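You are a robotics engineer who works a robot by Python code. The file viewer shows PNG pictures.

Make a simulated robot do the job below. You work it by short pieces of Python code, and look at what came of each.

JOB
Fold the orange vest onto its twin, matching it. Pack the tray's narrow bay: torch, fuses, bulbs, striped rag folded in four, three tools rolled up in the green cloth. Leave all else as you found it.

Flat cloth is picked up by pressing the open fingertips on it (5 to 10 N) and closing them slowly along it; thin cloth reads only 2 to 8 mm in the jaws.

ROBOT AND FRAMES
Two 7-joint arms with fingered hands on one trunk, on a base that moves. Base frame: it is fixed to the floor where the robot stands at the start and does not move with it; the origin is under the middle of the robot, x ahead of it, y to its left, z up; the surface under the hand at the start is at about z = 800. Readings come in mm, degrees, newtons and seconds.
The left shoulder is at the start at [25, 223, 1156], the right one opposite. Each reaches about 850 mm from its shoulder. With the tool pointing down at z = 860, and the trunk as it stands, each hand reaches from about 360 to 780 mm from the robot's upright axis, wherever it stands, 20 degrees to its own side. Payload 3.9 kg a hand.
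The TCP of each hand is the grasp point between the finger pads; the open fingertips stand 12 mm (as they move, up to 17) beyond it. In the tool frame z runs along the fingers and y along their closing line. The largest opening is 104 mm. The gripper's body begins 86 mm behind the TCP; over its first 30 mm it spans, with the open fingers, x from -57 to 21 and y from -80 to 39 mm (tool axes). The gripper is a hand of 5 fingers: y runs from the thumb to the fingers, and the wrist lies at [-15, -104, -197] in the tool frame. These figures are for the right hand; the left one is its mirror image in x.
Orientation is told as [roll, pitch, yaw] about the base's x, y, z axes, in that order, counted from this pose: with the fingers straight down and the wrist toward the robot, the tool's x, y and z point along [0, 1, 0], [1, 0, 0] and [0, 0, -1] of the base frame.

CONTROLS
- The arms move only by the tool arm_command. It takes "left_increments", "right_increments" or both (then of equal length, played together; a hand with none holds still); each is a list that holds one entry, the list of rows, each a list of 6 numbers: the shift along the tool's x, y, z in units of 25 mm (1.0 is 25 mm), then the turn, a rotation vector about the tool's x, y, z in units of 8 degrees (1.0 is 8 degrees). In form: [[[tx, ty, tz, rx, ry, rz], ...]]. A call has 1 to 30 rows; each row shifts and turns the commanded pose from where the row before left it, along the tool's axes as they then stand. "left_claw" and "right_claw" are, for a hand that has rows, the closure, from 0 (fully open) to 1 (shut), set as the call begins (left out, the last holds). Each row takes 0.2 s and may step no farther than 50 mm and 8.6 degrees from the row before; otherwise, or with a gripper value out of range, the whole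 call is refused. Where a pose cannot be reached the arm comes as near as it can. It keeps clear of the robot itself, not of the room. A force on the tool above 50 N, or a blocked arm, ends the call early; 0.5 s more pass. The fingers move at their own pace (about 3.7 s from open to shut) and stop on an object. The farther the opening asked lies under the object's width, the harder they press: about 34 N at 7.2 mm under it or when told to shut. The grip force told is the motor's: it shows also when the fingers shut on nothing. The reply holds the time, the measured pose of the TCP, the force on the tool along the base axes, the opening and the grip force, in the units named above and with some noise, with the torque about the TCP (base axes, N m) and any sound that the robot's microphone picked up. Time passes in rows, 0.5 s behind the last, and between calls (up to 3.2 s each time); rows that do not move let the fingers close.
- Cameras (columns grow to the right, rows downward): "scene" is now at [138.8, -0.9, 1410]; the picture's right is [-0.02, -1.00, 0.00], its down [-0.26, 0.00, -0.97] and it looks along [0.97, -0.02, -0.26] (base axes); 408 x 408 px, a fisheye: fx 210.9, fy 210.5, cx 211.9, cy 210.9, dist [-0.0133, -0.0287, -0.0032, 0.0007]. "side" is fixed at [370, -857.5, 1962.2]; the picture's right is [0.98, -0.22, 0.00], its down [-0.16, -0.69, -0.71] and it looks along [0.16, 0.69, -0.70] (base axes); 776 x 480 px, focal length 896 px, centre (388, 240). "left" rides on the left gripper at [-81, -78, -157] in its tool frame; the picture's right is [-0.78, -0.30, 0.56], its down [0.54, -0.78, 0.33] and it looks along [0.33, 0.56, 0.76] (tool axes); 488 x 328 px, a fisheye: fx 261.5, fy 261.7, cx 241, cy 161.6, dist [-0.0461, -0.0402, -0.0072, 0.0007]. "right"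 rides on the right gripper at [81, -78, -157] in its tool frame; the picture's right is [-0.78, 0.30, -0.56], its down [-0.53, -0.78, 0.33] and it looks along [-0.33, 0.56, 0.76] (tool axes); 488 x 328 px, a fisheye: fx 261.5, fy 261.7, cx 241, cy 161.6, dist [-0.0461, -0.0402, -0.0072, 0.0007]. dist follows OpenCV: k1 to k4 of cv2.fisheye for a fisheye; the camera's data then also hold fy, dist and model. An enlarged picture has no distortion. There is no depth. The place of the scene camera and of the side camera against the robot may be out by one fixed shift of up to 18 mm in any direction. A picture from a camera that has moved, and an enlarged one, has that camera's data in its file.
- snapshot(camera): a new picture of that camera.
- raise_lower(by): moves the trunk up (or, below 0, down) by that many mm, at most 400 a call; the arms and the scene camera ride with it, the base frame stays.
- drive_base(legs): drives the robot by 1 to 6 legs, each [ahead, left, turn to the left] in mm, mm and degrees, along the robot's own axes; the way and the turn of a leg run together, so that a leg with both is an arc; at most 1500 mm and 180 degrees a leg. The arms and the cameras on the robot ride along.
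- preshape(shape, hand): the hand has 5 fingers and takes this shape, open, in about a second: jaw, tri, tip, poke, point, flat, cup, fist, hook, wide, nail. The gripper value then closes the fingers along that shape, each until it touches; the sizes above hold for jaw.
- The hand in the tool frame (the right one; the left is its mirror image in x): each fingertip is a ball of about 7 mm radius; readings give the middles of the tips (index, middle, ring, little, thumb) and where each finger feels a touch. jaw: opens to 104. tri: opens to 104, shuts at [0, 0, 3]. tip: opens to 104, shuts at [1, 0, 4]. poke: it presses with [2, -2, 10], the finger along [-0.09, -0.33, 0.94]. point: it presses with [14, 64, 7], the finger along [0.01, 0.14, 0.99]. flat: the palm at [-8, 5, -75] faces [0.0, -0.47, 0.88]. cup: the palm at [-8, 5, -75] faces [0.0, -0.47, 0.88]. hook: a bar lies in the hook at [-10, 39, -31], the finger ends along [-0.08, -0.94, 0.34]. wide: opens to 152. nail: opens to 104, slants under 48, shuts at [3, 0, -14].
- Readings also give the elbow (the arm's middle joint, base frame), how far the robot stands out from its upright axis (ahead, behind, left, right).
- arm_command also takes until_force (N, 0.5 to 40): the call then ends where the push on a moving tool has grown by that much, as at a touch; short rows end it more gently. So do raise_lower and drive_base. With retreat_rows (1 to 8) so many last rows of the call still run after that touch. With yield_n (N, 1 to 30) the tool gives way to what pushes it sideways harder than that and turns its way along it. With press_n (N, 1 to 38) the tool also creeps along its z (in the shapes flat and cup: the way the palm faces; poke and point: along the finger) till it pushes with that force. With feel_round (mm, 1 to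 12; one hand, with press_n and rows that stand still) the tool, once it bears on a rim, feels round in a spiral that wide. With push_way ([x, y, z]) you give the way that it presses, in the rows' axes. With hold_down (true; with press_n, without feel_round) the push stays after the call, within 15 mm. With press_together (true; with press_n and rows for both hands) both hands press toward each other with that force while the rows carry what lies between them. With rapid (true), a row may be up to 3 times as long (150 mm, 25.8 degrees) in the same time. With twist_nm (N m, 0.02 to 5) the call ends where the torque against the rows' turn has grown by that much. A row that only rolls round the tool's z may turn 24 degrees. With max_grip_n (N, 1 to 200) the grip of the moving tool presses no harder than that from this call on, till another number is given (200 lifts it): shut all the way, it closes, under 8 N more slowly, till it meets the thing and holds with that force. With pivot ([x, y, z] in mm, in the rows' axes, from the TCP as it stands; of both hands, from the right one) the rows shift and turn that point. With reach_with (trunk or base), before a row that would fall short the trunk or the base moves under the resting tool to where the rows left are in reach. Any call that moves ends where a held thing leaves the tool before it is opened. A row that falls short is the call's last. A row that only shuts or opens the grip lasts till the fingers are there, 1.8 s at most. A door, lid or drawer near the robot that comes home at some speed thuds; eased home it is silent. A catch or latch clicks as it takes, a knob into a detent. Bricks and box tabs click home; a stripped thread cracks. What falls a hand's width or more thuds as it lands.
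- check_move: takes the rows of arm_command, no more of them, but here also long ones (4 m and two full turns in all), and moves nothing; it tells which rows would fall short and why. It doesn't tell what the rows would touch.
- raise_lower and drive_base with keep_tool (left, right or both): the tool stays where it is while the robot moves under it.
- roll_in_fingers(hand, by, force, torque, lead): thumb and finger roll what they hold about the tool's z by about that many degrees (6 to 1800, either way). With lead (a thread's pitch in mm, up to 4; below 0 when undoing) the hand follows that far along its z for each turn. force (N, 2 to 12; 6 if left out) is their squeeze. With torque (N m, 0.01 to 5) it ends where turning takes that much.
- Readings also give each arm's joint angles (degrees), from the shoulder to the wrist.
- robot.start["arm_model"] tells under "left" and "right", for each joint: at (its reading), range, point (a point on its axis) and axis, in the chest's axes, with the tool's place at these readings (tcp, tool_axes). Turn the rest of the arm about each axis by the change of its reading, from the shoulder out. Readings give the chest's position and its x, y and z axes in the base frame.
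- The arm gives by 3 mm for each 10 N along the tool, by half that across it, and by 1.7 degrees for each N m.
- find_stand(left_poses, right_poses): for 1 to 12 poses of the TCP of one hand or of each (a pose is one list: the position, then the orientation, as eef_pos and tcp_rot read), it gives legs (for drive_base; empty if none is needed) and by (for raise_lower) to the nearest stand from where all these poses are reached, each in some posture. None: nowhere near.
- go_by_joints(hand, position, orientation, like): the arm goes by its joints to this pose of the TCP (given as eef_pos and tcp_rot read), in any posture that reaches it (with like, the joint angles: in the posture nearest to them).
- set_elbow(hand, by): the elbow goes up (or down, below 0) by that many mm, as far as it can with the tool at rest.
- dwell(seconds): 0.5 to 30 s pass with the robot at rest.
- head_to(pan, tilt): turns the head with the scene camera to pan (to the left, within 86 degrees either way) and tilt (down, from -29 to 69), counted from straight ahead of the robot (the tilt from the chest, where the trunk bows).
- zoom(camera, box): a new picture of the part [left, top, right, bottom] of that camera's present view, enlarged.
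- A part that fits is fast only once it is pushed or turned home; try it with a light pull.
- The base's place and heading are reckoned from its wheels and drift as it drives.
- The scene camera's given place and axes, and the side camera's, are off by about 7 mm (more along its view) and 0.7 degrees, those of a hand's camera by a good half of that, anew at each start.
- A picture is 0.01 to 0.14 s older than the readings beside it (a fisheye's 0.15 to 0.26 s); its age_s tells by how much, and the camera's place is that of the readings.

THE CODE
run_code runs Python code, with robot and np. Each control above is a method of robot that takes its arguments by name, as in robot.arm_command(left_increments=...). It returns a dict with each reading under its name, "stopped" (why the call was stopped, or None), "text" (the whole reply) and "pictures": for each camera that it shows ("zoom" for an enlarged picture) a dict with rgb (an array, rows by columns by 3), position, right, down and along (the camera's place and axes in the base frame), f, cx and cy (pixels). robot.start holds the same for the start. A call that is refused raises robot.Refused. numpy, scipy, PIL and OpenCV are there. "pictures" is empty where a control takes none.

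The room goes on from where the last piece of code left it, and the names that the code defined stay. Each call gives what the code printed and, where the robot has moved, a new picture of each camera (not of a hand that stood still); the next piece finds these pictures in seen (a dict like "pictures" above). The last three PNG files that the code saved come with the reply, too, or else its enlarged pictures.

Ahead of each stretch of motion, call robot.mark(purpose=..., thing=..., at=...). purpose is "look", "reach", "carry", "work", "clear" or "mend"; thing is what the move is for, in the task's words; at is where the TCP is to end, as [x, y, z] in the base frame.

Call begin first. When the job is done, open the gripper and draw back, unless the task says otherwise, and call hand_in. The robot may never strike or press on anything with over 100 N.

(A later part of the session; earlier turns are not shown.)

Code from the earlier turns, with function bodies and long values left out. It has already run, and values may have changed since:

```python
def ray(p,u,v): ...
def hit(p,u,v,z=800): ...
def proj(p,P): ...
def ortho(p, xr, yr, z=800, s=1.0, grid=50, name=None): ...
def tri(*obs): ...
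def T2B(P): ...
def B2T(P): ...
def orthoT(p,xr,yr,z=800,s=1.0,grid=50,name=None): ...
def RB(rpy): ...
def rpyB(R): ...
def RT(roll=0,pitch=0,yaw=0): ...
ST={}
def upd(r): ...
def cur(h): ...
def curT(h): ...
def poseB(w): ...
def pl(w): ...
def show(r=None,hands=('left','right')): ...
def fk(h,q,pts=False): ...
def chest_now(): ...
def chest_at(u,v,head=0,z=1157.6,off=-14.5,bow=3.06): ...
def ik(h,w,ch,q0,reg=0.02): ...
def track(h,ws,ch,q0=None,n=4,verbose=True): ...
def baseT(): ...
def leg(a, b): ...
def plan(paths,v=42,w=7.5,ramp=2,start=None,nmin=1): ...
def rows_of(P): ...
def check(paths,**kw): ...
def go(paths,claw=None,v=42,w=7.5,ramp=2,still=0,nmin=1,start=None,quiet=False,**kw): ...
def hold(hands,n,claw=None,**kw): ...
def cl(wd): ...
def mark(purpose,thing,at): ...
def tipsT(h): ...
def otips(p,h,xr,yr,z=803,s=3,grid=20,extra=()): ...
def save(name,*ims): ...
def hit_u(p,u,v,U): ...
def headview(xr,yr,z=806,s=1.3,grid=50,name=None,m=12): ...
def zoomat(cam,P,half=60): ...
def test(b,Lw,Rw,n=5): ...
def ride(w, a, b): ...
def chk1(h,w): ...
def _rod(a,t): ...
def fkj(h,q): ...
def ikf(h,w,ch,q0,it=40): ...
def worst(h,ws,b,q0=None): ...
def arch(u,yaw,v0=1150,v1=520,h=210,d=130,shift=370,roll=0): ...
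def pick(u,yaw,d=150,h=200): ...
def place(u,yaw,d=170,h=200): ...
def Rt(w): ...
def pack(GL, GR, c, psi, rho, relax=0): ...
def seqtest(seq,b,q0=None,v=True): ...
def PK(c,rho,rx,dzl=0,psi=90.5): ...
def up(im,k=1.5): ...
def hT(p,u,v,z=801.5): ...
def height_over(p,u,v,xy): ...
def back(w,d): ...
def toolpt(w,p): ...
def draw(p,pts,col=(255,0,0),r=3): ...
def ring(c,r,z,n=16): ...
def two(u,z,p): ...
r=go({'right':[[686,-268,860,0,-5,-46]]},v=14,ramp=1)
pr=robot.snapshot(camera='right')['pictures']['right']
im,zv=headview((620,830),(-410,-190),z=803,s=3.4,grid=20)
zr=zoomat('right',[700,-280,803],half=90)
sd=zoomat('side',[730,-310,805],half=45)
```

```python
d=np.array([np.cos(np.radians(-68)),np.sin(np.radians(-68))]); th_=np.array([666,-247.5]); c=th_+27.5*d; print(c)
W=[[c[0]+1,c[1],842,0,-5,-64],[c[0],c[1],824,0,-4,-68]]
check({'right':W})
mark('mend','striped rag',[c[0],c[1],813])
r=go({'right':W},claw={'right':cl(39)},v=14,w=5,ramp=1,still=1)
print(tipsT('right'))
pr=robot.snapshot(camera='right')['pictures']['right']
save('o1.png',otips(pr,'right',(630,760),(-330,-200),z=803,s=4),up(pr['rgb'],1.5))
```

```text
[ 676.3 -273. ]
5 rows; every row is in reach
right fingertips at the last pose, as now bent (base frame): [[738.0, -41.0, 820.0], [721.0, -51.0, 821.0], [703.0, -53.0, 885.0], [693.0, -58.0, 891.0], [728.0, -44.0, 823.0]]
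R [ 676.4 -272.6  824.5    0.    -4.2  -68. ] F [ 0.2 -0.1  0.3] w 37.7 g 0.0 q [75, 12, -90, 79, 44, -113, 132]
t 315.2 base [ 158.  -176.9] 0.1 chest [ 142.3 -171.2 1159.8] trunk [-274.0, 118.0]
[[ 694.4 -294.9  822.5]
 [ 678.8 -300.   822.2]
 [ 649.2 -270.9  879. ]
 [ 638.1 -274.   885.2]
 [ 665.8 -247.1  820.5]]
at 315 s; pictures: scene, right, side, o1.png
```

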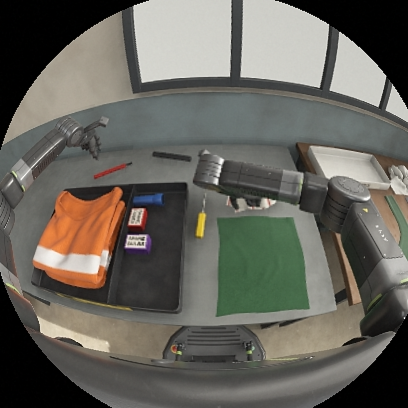

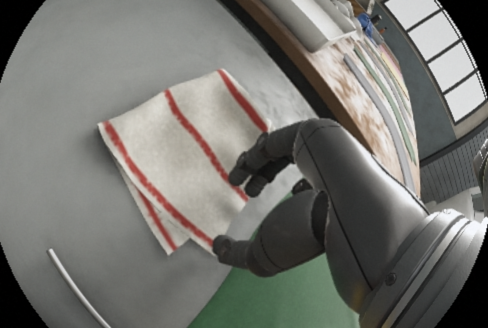

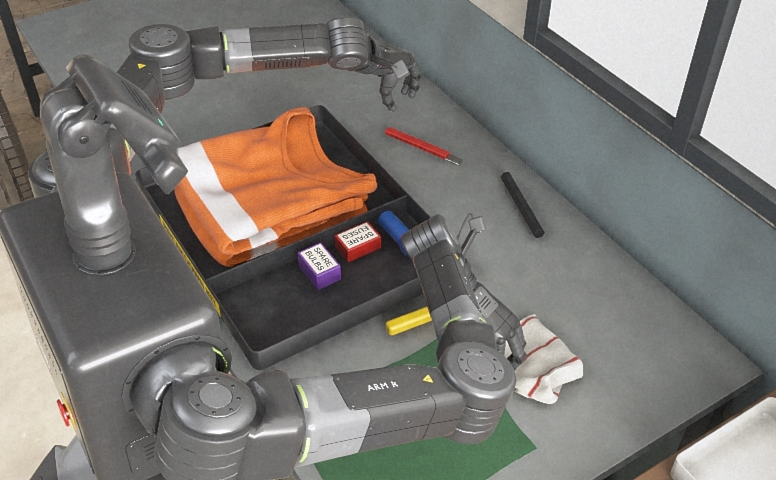

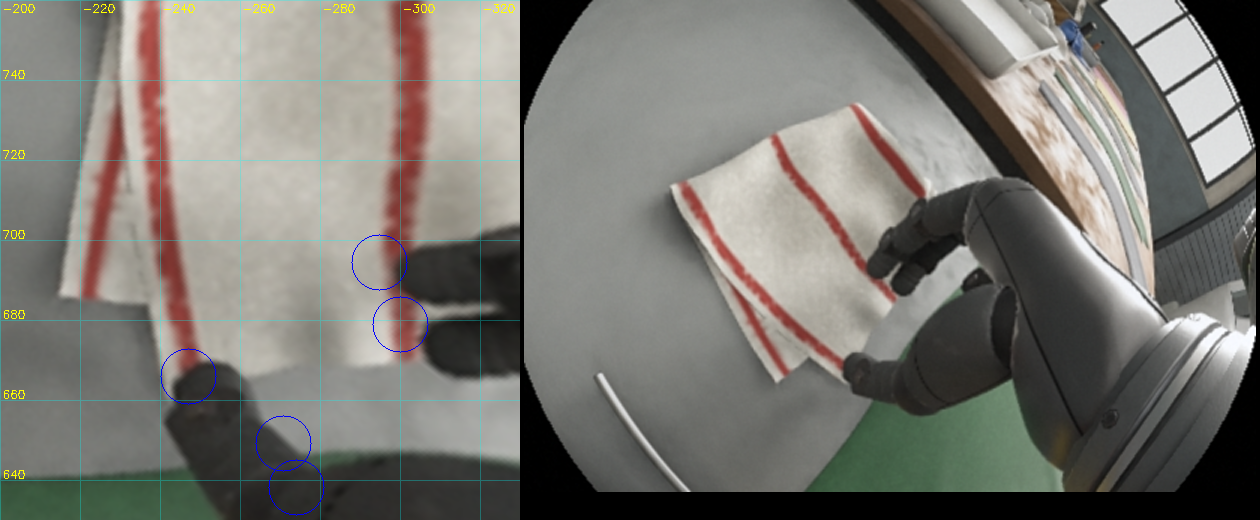

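```python
r=go({'right':[[678.5,-271.5,820,0,-7,-68]]},v=8,ramp=0,quiet=True)
r=hold(['right'],5,press_n=7); print(tipsT('right')); print([l for l in r['text'].split('\n') if 'touch' in l])
r=hold(['right'],9,claw={'right':1},press_n=7); print(tipsT('right')); print([l for l in r['text'].split('\n') if 'touch' in l])
pr=robot.snapshot(camera='right')['pictures']['right']
zr=zoomat('right',[680,-272,812],half=50)
save('o1.png',zr['rgb'],up(pr['rgb'],1.5)); print(ST['right_fingertips'])
```

```text
R [ 679.5 -271.5  816.1    0.1   -6.6  -68. ] F [-0.2  0.6  6.4] w 38.0 g 0.1 q [75, 10, -93, 77, 44, -112, 133]
t 317.1 base [ 158.  -176.9] 0.1 chest [ 142.  -170.8 1158.2] trunk [-274.0, 118.0]
[[ 697.5 -293.9  815.3]
 [ 681.9 -299.   814.9]
 [ 651.3 -267.8  870. ]
 [ 640.2 -270.7  876.2]
 [ 669.  -246.2  810.9]]
['right_touch: [-, -, -, -, [3.1, -30.7, 12.2]]']
R [ 679.2 -272.6  812.9   -0.    -7.   -68. ] F [-0.9 -0.5  7.2] w 0.0 g 24.5 q [75, 10, -93, 77, 43, -112, 134]
t 320.7 base [ 158.  -176.9] 0.1 chest [ 141.9 -171.1 1158.2] trunk [-274.0, 118.0]
[[ 690.4 -271.7  809.4]
 [ 668.2 -271.4  811.9]
 [ 650.6 -270.   877.8]
 [ 639.4 -273.6  883.2]
 [ 677.3 -268.2  809.9]]
[]
[[10.7, 2.9, 3.9], [-9.8, -5.3, 0.4], [-25.5, -5.1, -66.0], [-37.3, -5.3, -71.5], [-0.1, -5.1, 2.4]]
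at 321 s; pictures: scene, right, side, o1.png
```

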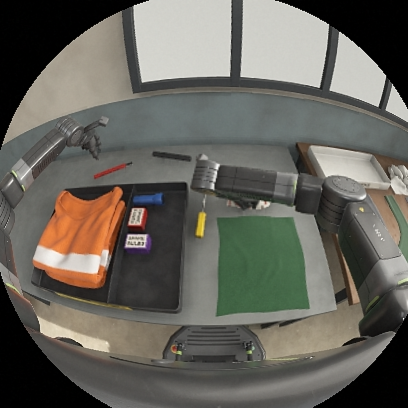

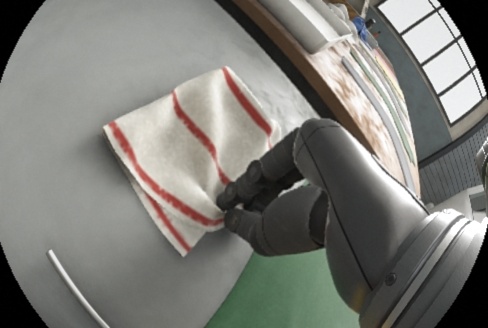

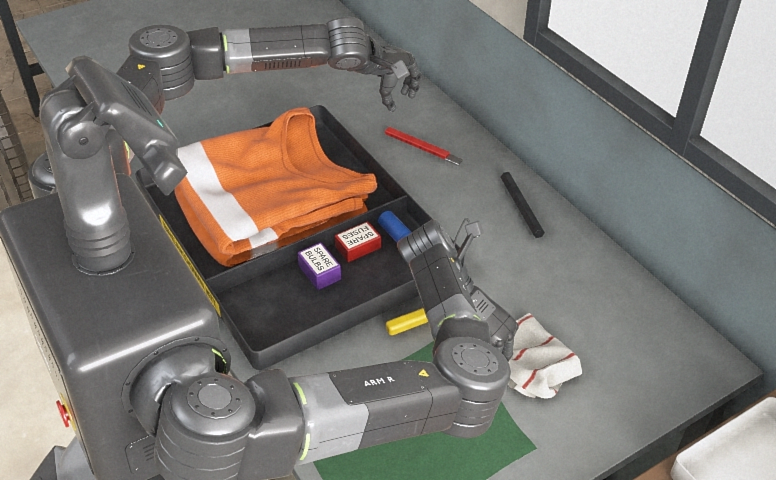

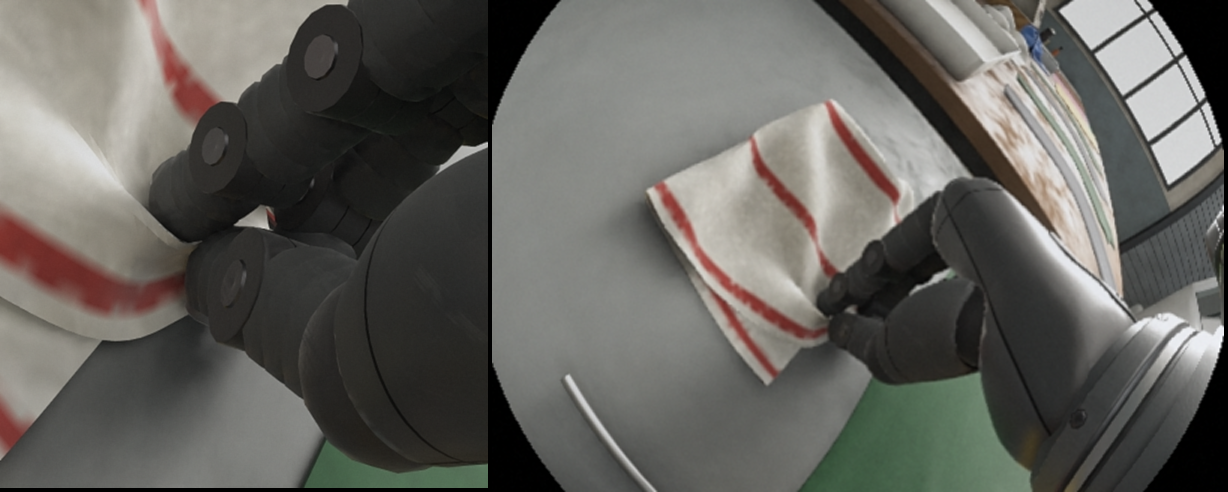

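```python
r=go({'right':[[690,-280,862,0,-8,-62]]},v=14,ramp=1)
pr=robot.snapshot(camera='right')['pictures']['right']
sd=zoomat('side',[700,-290,840],half=70)
save('o1.png',up(pr['rgb'],1.5),sd['rgb']); print(ST['right_fingertips']); print([l for l in r['text'].split('\n') if 'touch' in l])
```

```text
R [ 689.6 -279.9  858.7    0.    -7.8  -62.2] F [-0.2 -0.3  0. ] w 0.0 g 25.2 q [84, 12, -99, 82, 50, -109, 131]
t 322.2 base [ 158.  -176.9] 0.1 chest [ 142.6 -171.2 1158.9] trunk [-273.0, 118.0]
[[10.7, 2.9, 3.9], [-9.8, -5.3, 0.4], [-25.5, -5.1, -66.0], [-37.3, -5.3, -71.5], [-0.1, -5.1, 2.4]]
[]
at 322 s; pictures: scene, right, side, o1.png
```

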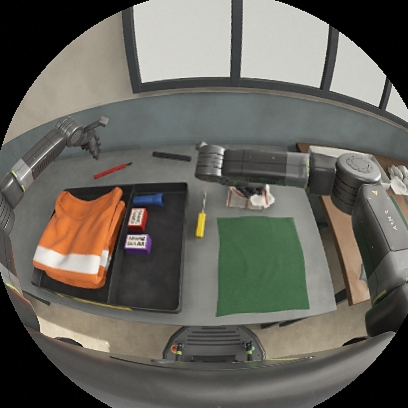

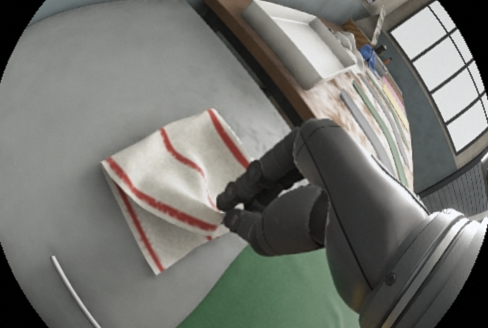

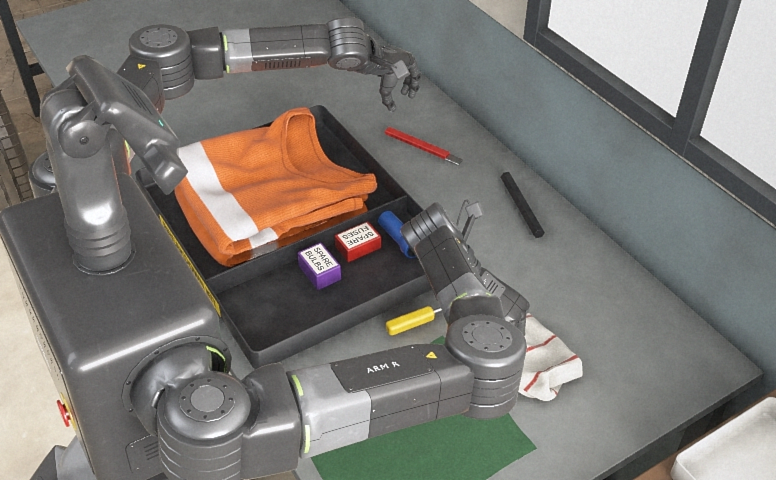

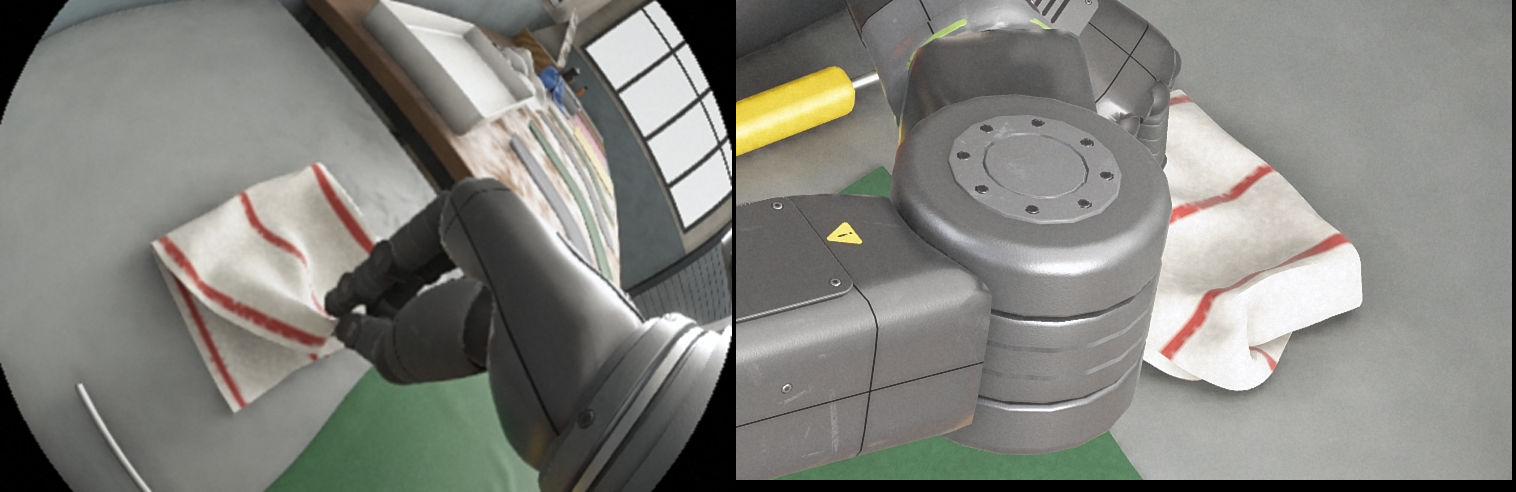

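```python
paths={'right':[[722,-330,898,0,-10,-35],[755,-400,890,0,-10,0]],'left':[[790,110,962,0,-8,0],[720,-90,945,0,-6,-30]]}
check(paths)
track('right',paths['right'],chest_now()); track('left',paths['left']+[[690,-225,815,0,-8,-45]],chest_now())
mark('mend','striped rag',[755,-400,890])
r=go(paths,v=32)
im,zv=headview((620,900),(-480,-160),z=803,s=2.3,grid=20)
sd=zoomat('side',[740,-320,830],half=75)
save('o1.png',im,sd['rgb'])
```

```text
11 rows; every row is in reach
left fingertips at the last pose, as now bent (base frame): [[734.0, 130.0, 945.0], [738.0, 147.0, 945.0], [705.0, 170.0, 1000.0], [705.0, 183.0, 1007.0], [688.0, 148.0, 940.0]]
right fingertips at the last pose, as now bent (base frame): [[843.0, -128.0, 887.0], [841.0, -151.0, 889.0], [836.0, -168.0, 955.0], [839.0, -180.0, 960.0], [839.0, -141.0, 888.0]]
r [ 722. -330.  898.    0.  -10.  -35.] err 0 0 [  92   28 -103   97   42  -91  110] elbow [ 480. -532. 1147.] wrist [ 601. -264. 1074.]
r [ 755. -400.  890.    0.  -10.    0.] err 0 0 [  95   47 -109   97   41  -49   75] elbow [ 418. -623. 1158.] wrist [ 618. -415. 1066.]
l [790. 110. 962.   0.  -8.   0.] err 0 0 [ 92  50 -90  87  58 -54  48] elbow [ 405.  290. 1151.] wrist [ 659.  125. 1143.]
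l [720. -90. 945.   0.  -6. -30.] err 0 0 [ 90  38 -91  98  62 -51  40] elbow [ 451.  237. 1145.] wrist [ 620.  -15. 1130.]
l [ 690. -225.  815.    0.   -8.  -45.] err 0 0 [ 77  20 -96  86  48 -38  39] elbow [ 482.  144. 1067.] wrist [ 608. -122.  996.]
R [ 755.2 -399.4  889.8   -0.3  -10.1    0.3] F [ 0.1 -0.1  0.1] w 0.0 g 25.6 q [96, 47, -110, 98, 41, -49, 75]
L [721.4 -90.1 946.1   0.1  -6.2 -29.9] F [ 0.4 -0.8 -0.4] w 35.6 g 0.0 q [90, 38, -91, 98, 62, -52, 40]
t 326.1 base [ 158.  -176.9] 0.1 chest [ 142.6 -173.4 1158. ] trunk [-273.0, 118.0]
at 326 s; pictures: scene, right, left, side, o1.png
```

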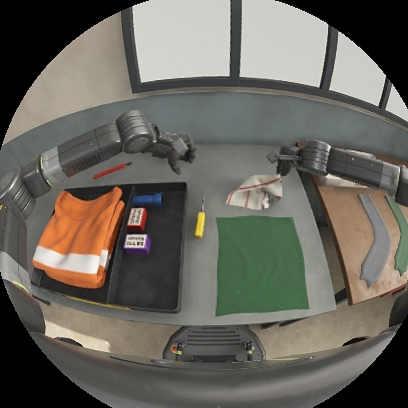

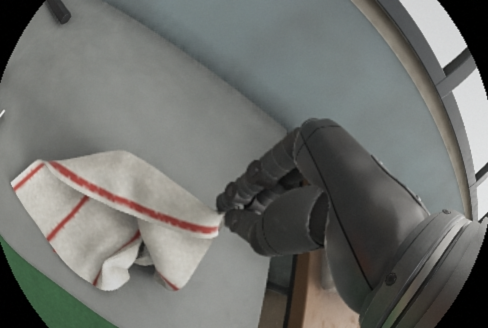

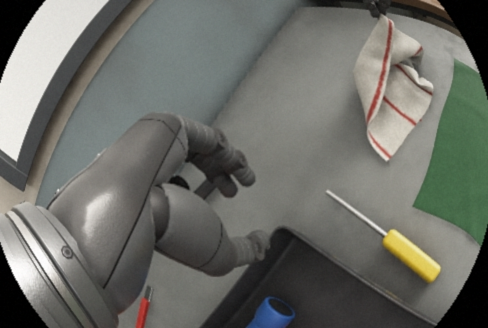

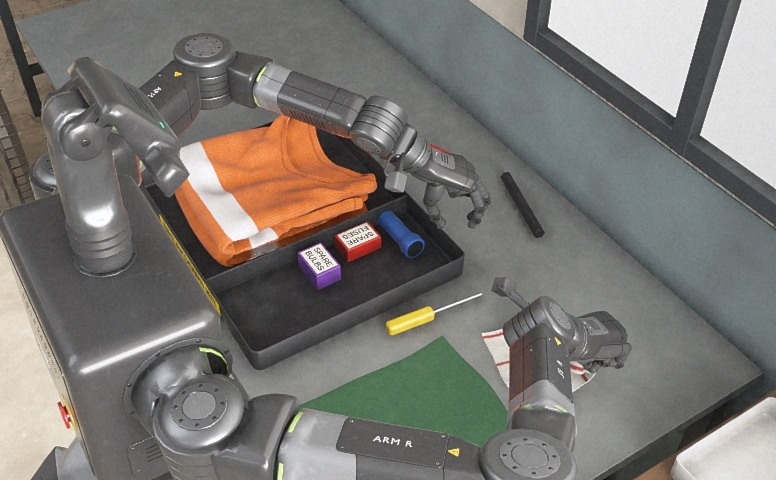

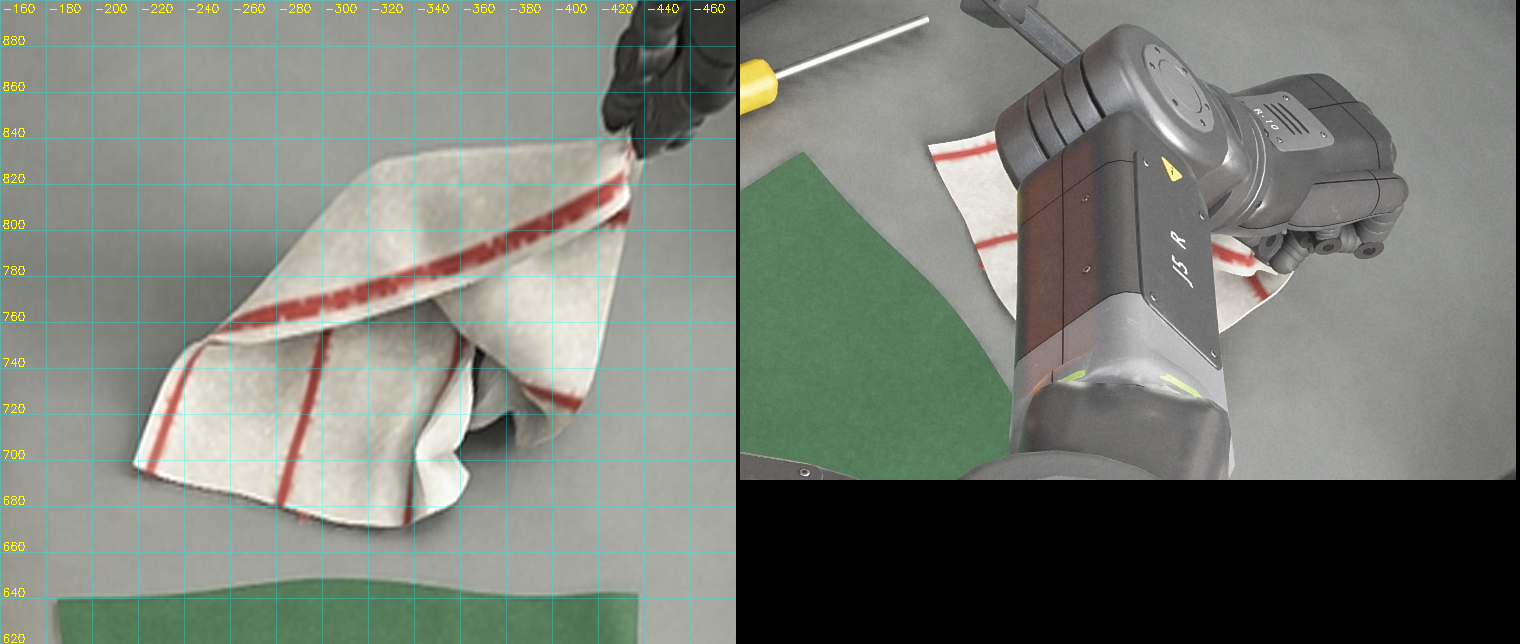

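```python
zl=zoomat('left',[720,-260,810],half=50)
zh=zoomat('scene',[720,-270,810],half=25)
save('o1.png',up(zl['rgb'],1.5),up(zh['rgb'],1.8))
save('o2.png',orthoT(zl,(660,800),(-340,-190),z=803,s=4,grid=20),orthoT(zh,(660,800),(-340,-190),z=803,s=4,grid=20))
print(zl['rgb'].shape,zh['rgb'].shape)
```

```text
(488, 488, 3) (408, 408, 3)
at 326 s; pictures: o1.png, o2.png
```

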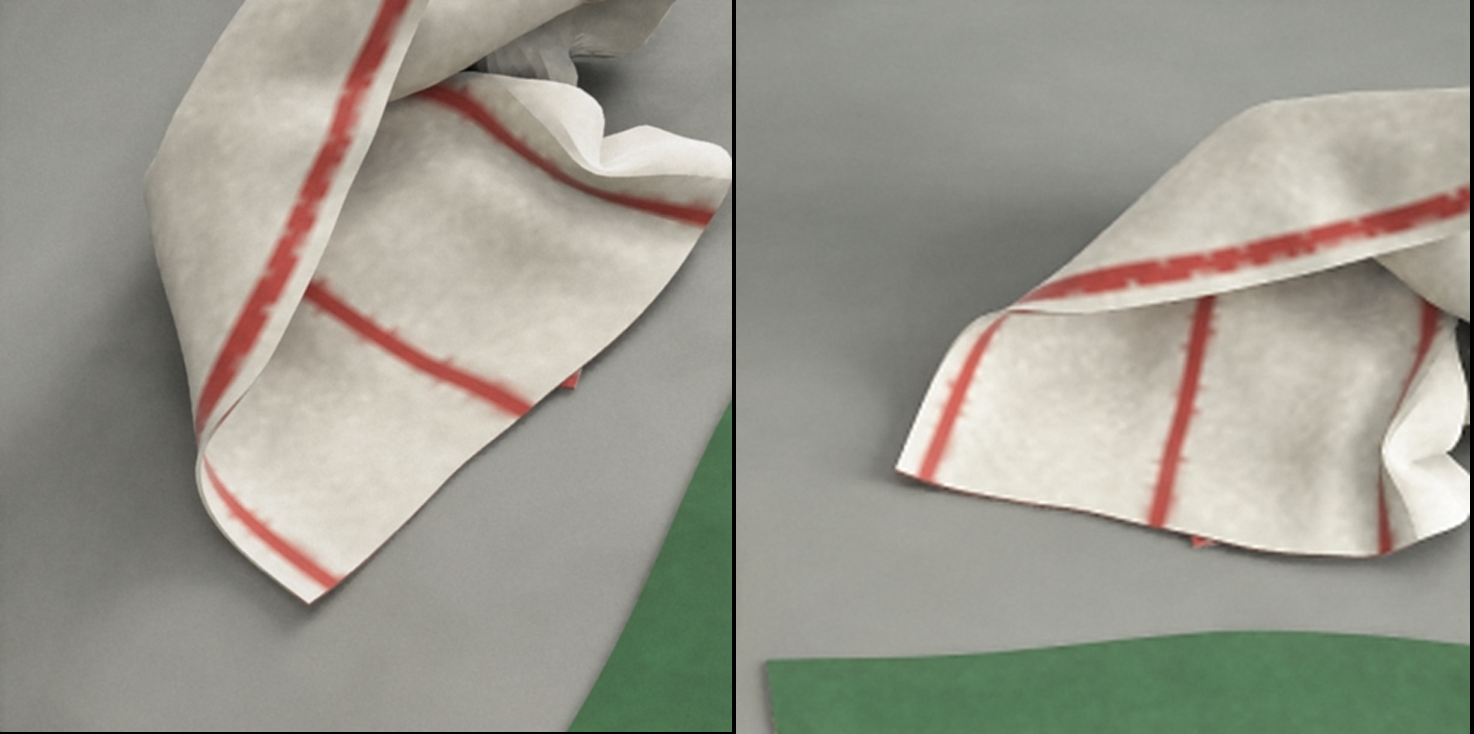

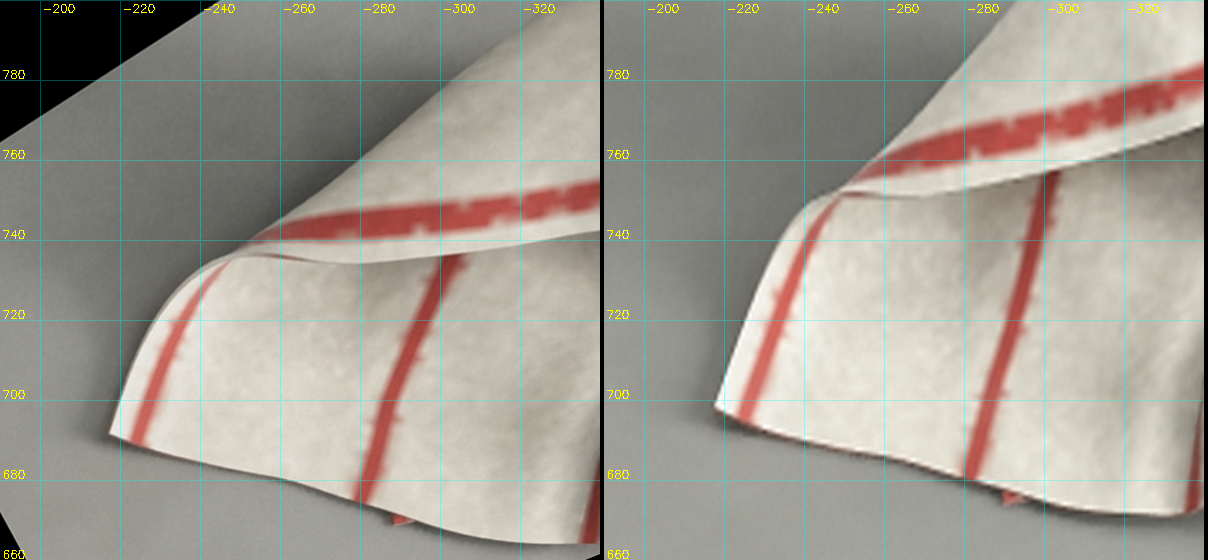

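```python
paths={'right':[[790,-390,880,0,-13,5],[828,-368,862,0,-15,10]],'left':[[708,-185,915,0,-6,-28],[708,-238,850,0,-6,-25]]}
check(paths)
mark('mend','striped rag',[708,-238,850])
r=go(paths,claw={'left':cl(35)},v=30)
zl=zoomat('left',[720,-250,805],half=70)
im,zv=headview((650,850),(-400,-180),z=803,s=3,grid=20)
save('o1.png',otips(zl,'left',(650,800),(-330,-180),z=803,s=4),im)
print(tipsT('left'))
```

```text
7 rows; every row is in reach
left fingertips at the last pose, as now bent (base frame): [[770.0, -13.0, 849.0], [772.0, 5.0, 848.0], [737.0, 25.0, 904.0], [737.0, 37.0, 911.0], [722.0, 1.0, 844.0]]
right fingertips at the last pose, as now bent (base frame): [[900.0, -75.0, 860.0], [903.0, -97.0, 861.0], [895.0, -119.0, 925.0], [900.0, -130.0, 930.0], [899.0, -88.0, 860.0]]
R [ 828.5 -368.1  862.6    0.1  -15.1    9.7] F [-0.  -0.1  0.1] w 0.0 g 25.8 q [91, 37, -111, 78, 41, -31, 68]
L [ 707.1 -239.3  849.4   -0.    -5.8  -25.1] F [ 0.4 -0.1 -0.3] w 35.6 g 0.1 q [81, 14, -95, 86, 41, -56, 63]
t 328.4 base [ 158.  -176.9] 0.1 chest [ 142.9 -174.2 1158.5] trunk [-273.0, 118.0]
[[ 724.4 -257.7  848. ]
 [ 732.9 -241.3  847.7]
 [ 706.6 -211.4  902.9]
 [ 709.9 -199.9  910.5]
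 [ 684.1 -228.6  843.8]]
at 328 s; pictures: scene, right, left, side, o1.png
```

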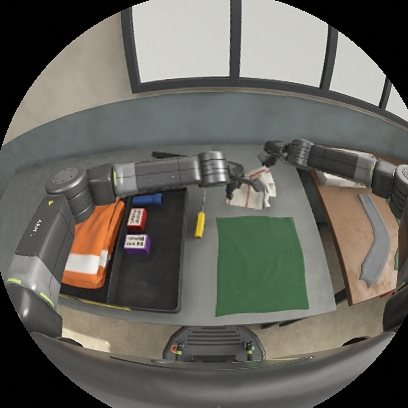

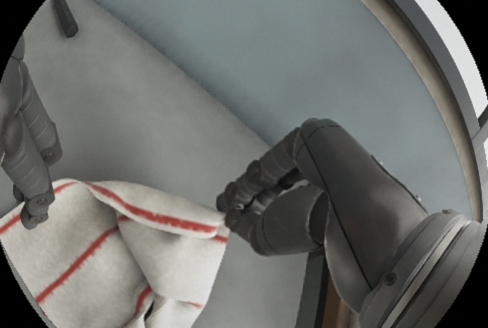

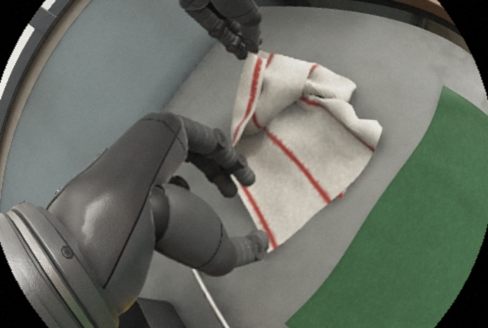

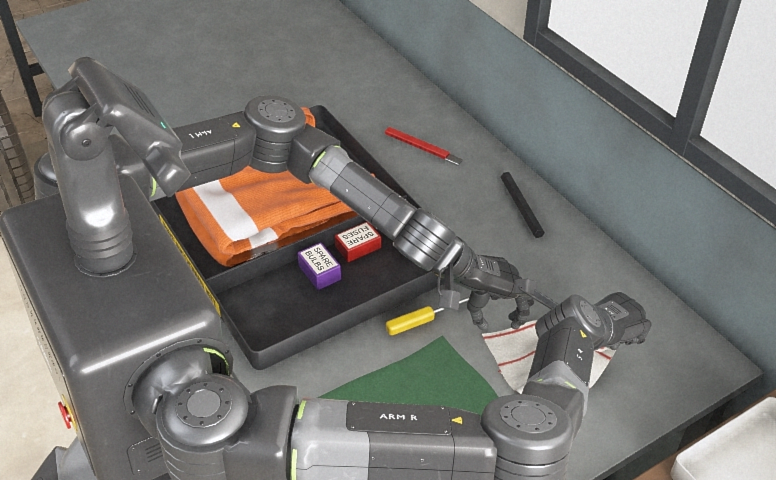

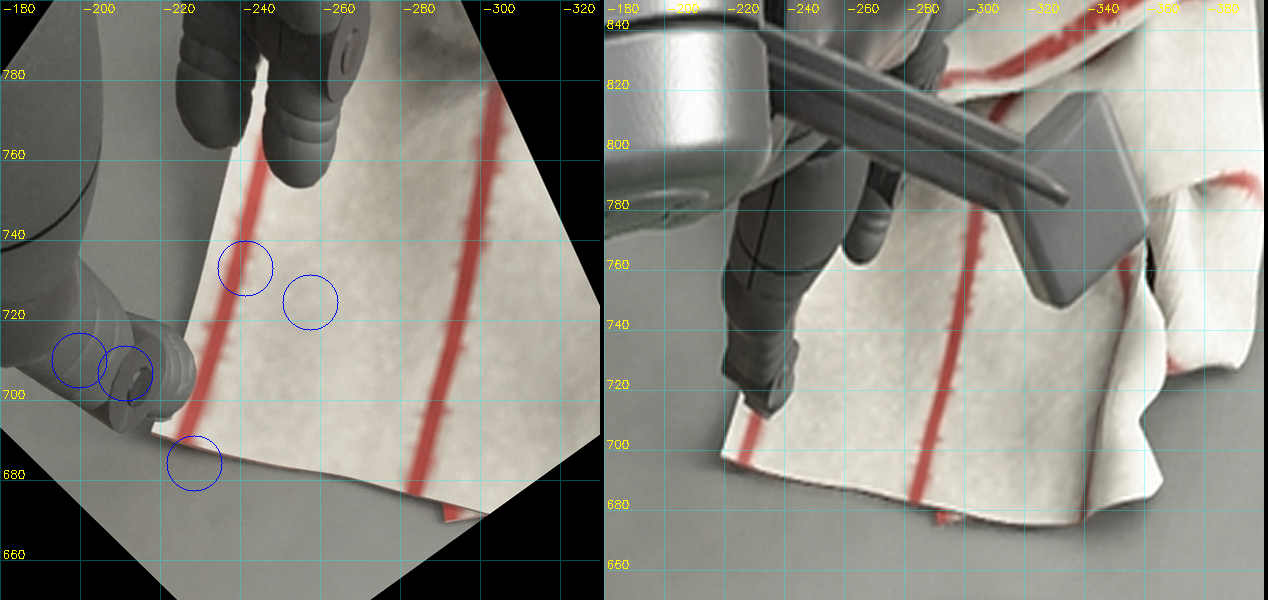

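```python
mark('mend','striped rag',[717,-240,812])
r=go({'left':[[716,-240,835,0,-3.5,-18],[717,-240,821,0,-3,-17]]},v=14,ramp=1,quiet=True)
r=hold(['left'],5,press_n=7); print(tipsT('left'))
r=hold(['left'],9,claw={'left':1},press_n=7); print(tipsT('left'))
pl0=robot.snapshot(camera='left')['pictures']['left']
zl=zoomat('left',[717,-240,812],half=50)
save('o1.png',zl['rgb'],up(pl0['rgb'],1.5)); print(ST['left_fingertips'])
```

```text
L [ 718.  -240.7  812.5   -0.3   -3.2  -16.9] F [-0.  -0.1  7. ] w 36.1 g 0.0 q [77, 9, -95, 77, 38, -59, 68]
t 331.0 base [ 158.  -176.9] 0.1 chest [ 141.9 -174.1 1158.6] trunk [-273.0, 118.0]
[[ 737.7 -256.4  810. ]
 [ 743.8 -238.9  809.7]
 [ 716.  -213.5  866.4]
 [ 717.9 -201.7  874. ]
 [ 693.5 -233.2  808.1]]
L [ 718.7 -241.   810.9   -0.3   -3.4  -16.9] F [-0.7 -0.7  7.3] w 0.0 g 25.0 q [77, 9, -95, 77, 38, -58, 68]
t 335.3 base [ 158.  -176.9] 0.1 chest [ 141.9 -174.2 1158.5] trunk [-273.0, 118.0]
[[ 716.  -249.6  807.9]
 [ 720.8 -232.   807.7]
 [ 719.  -215.   875.3]
 [ 719.9 -201.7  881.5]
 [ 717.  -240.4  808.8]]
[[-9.0, -0.2, 3.0], [9.2, -0.8, 3.1], [24.6, -3.4, -64.8], [37.6, -6.0, -71.3], [0.1, -1.9, 2.0]]
at 335 s; pictures: scene, left, side, o1.png
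```

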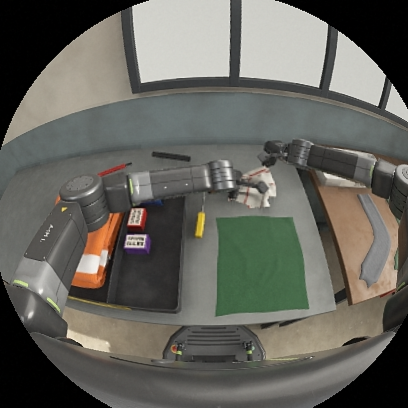

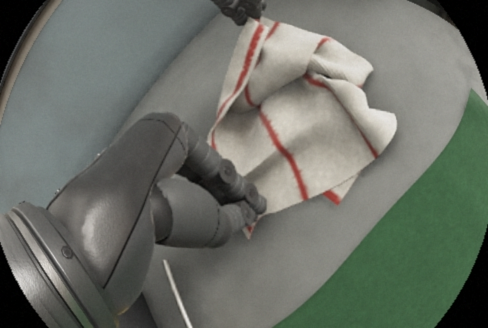

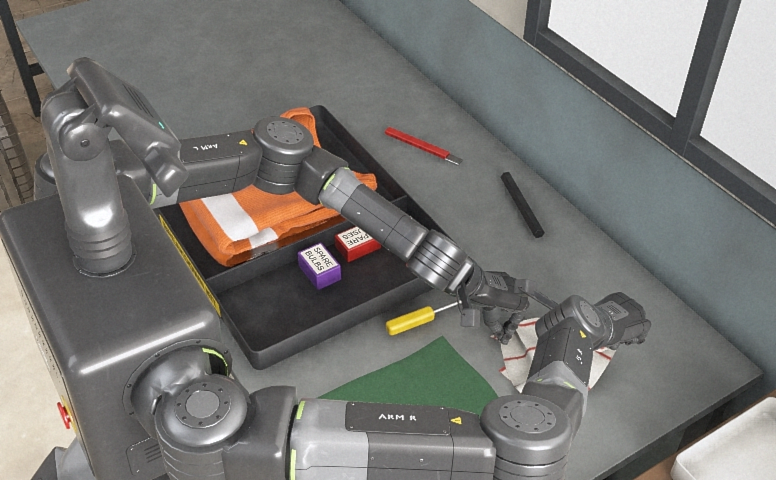

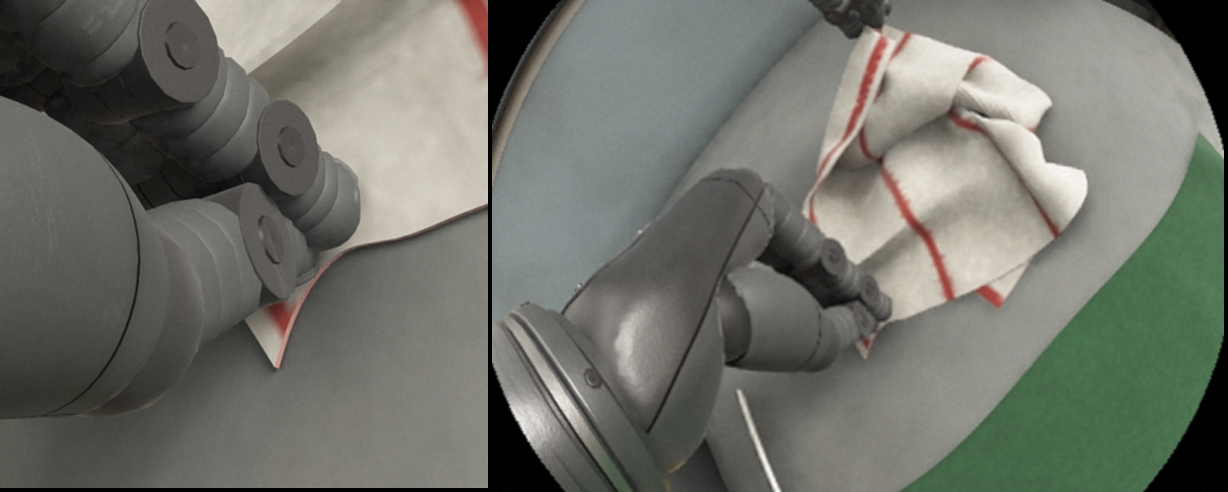

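```python
r=go({'left':[[724,-240,830,0,-1,-17]]},v=10,ramp=0)
zl=zoomat('left',[735,-250,805],half=70)
save('o1.png',otips(zl,'left',(660,810),(-330,-180),z=803,s=4),zl['rgb']); print(ST['left_fingertips'])
```

```text
L [ 723.5 -239.2  826.6    0.1   -0.5  -17. ] F [ 0.6 -0.3 -0.2] w 0.0 g 19.5 q [79, 8, -93, 76, 44, -60, 63]
t 336.4 base [ 158.  -176.9] 0.1 chest [ 143.1 -174.3 1158.5] trunk [-273.0, 118.0]
[[-8.1, 4.4, 4.3], [9.3, 3.0, 4.1], [24.8, -6.0, -63.0], [35.8, -6.5, -67.7], [-0.1, -3.3, 3.3]]
at 337 s; pictures: scene, left, side, o1.png
```

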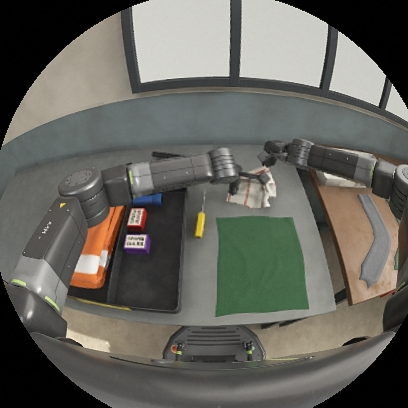

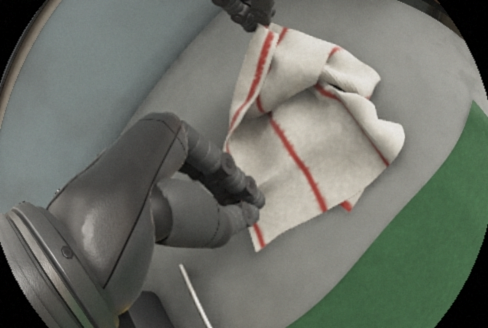

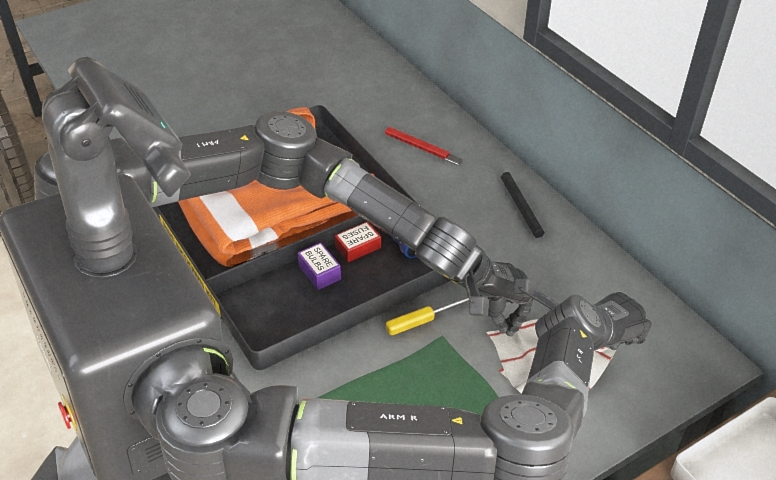

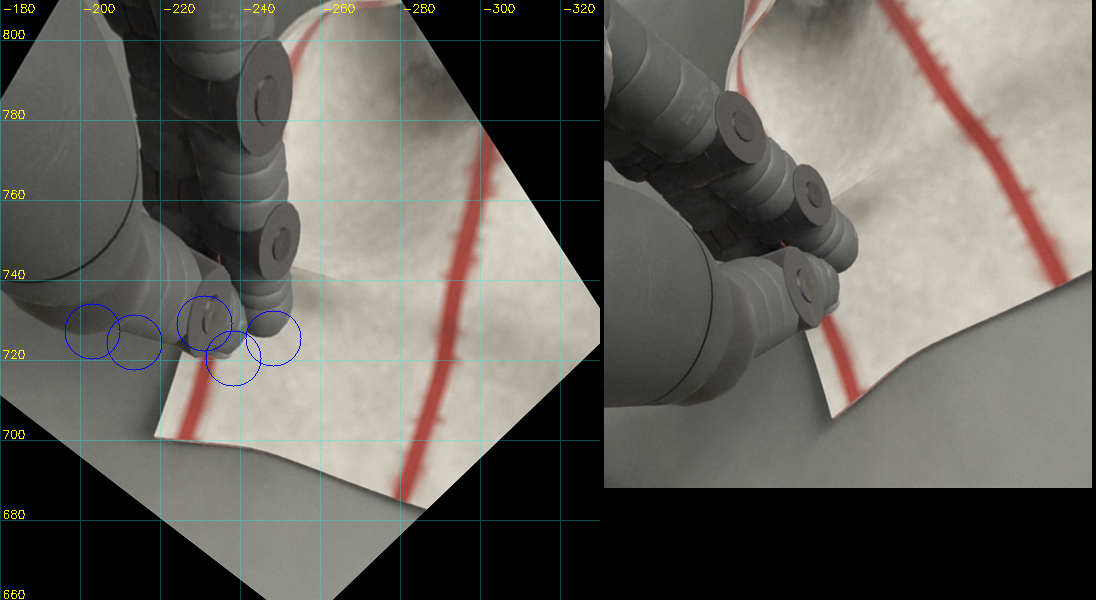

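```python
r=go({'left':[[731,-243,830,0,-1,-17],[733.5,-244,822,0,-1,-17]]},claw={'left':cl(45)},v=4,ramp=0,still=2)
print(tipsT('left'))
r=hold(['left'],6,press_n=10); print(tipsT('left')); print([l for l in r['text'].split('\n') if 'touch' in l])
zl=zoomat('left',[735,-250,805],half=70)
save('o1.png',otips(zl,'left',(660,810),(-330,-180),z=803,s=4),zl['rgb']); print(ST['left_fingertips'])
```

```text
L [ 734.  -244.2  821.8    0.3   -1.   -17. ] F [ 0.2 -0.2  0.1] w 46.0 g 0.0 q [78, 6, -93, 72, 44, -59, 62]
t 338.5 base [ 158.  -176.9] 0.1 chest [ 143.1 -174.4 1158.5] trunk [-273.0, 118.0]
[[ 759.2 -261.2  819.2]
 [ 765.9 -244.1  818.4]
 [ 734.1 -219.4  877. ]
 [ 735.2 -208.2  883.5]
 [ 704.3 -234.9  817.7]]
L [ 734.3 -244.3  811.7    0.2   -0.7  -17.1] F [-0.2  0.5 11. ] w 44.9 g 0.1 q [77, 6, -93, 70, 44, -58, 61]
t 340.2 base [ 158.  -176.9] 0.1 chest [ 141.6 -174.1 1158.5] trunk [-273.0, 118.0]
[[ 759.6 -261.9  807.8]
 [ 766.2 -244.3  808.1]
 [ 734.8 -219.5  866.9]
 [ 735.9 -208.3  873.4]
 [ 704.5 -234.6  808.6]]
[]
[[-9.4, 29.3, 4.2], [9.4, 30.4, 4.0], [24.1, -6.2, -55.2], [35.1, -8.3, -61.7], [0.5, -31.4, 2.7]]
at 341 s; pictures: scene, left, side, o1.png
```

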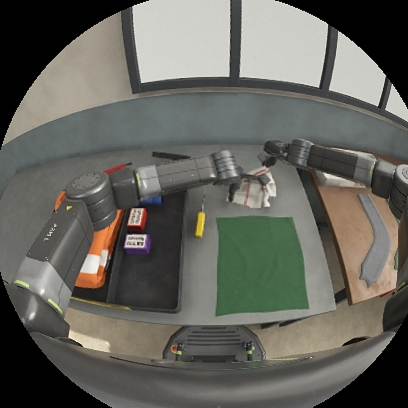

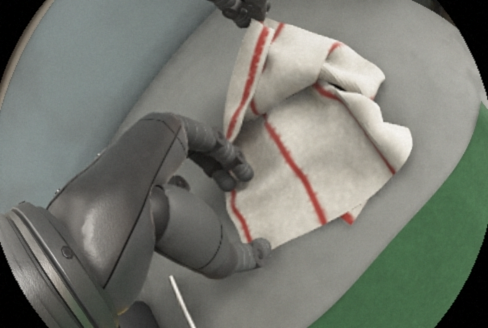

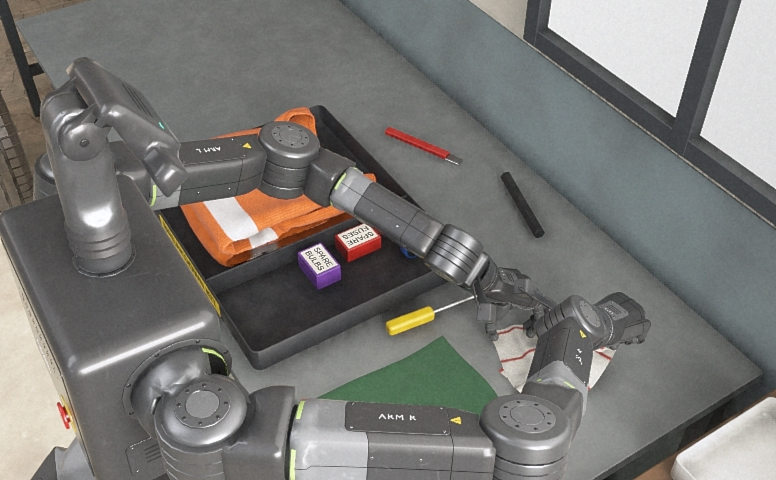

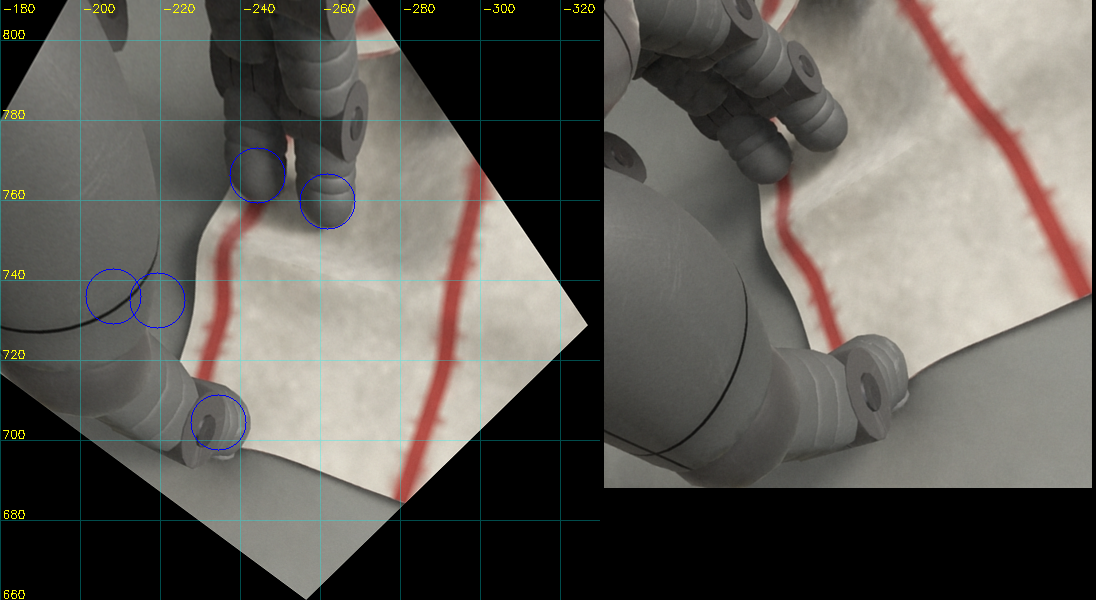

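```python
r=hold(['left'],10,claw={'left':1},press_n=10); print(tipsT('left'))
pl0=robot.snapshot(camera='left')['pictures']['left']
zl=zoomat('left',[734,-244,812],half=50)
save('o1.png',zl['rgb'],up(pl0['rgb'],1.5)); print(ST['left_fingertips'])
```

```text
L [ 734.9 -244.6  811.7    0.2   -1.2  -17. ] F [ 1.5 -0.8  9.3] w 0.0 g 24.9 q [77, 6, -93, 70, 43, -58, 61]
t 344.9 base [ 158.  -176.9] 0.1 chest [ 142.  -174.3 1158.5] trunk [-273.0, 118.0]
[[ 732.8 -252.   808.6]
 [ 739.2 -237.   809.2]
 [ 736.  -219.   876.6]
 [ 738.9 -207.4  881.1]
 [ 724.9 -239.8  809.2]]
[[-7.7, 0.1, 3.1], [8.6, 1.9, 2.6], [25.1, -5.0, -64.9], [37.0, -5.6, -69.4], [1.7, -11.0, 2.3]]
at 345 s; pictures: scene, left, side, o1.png
```

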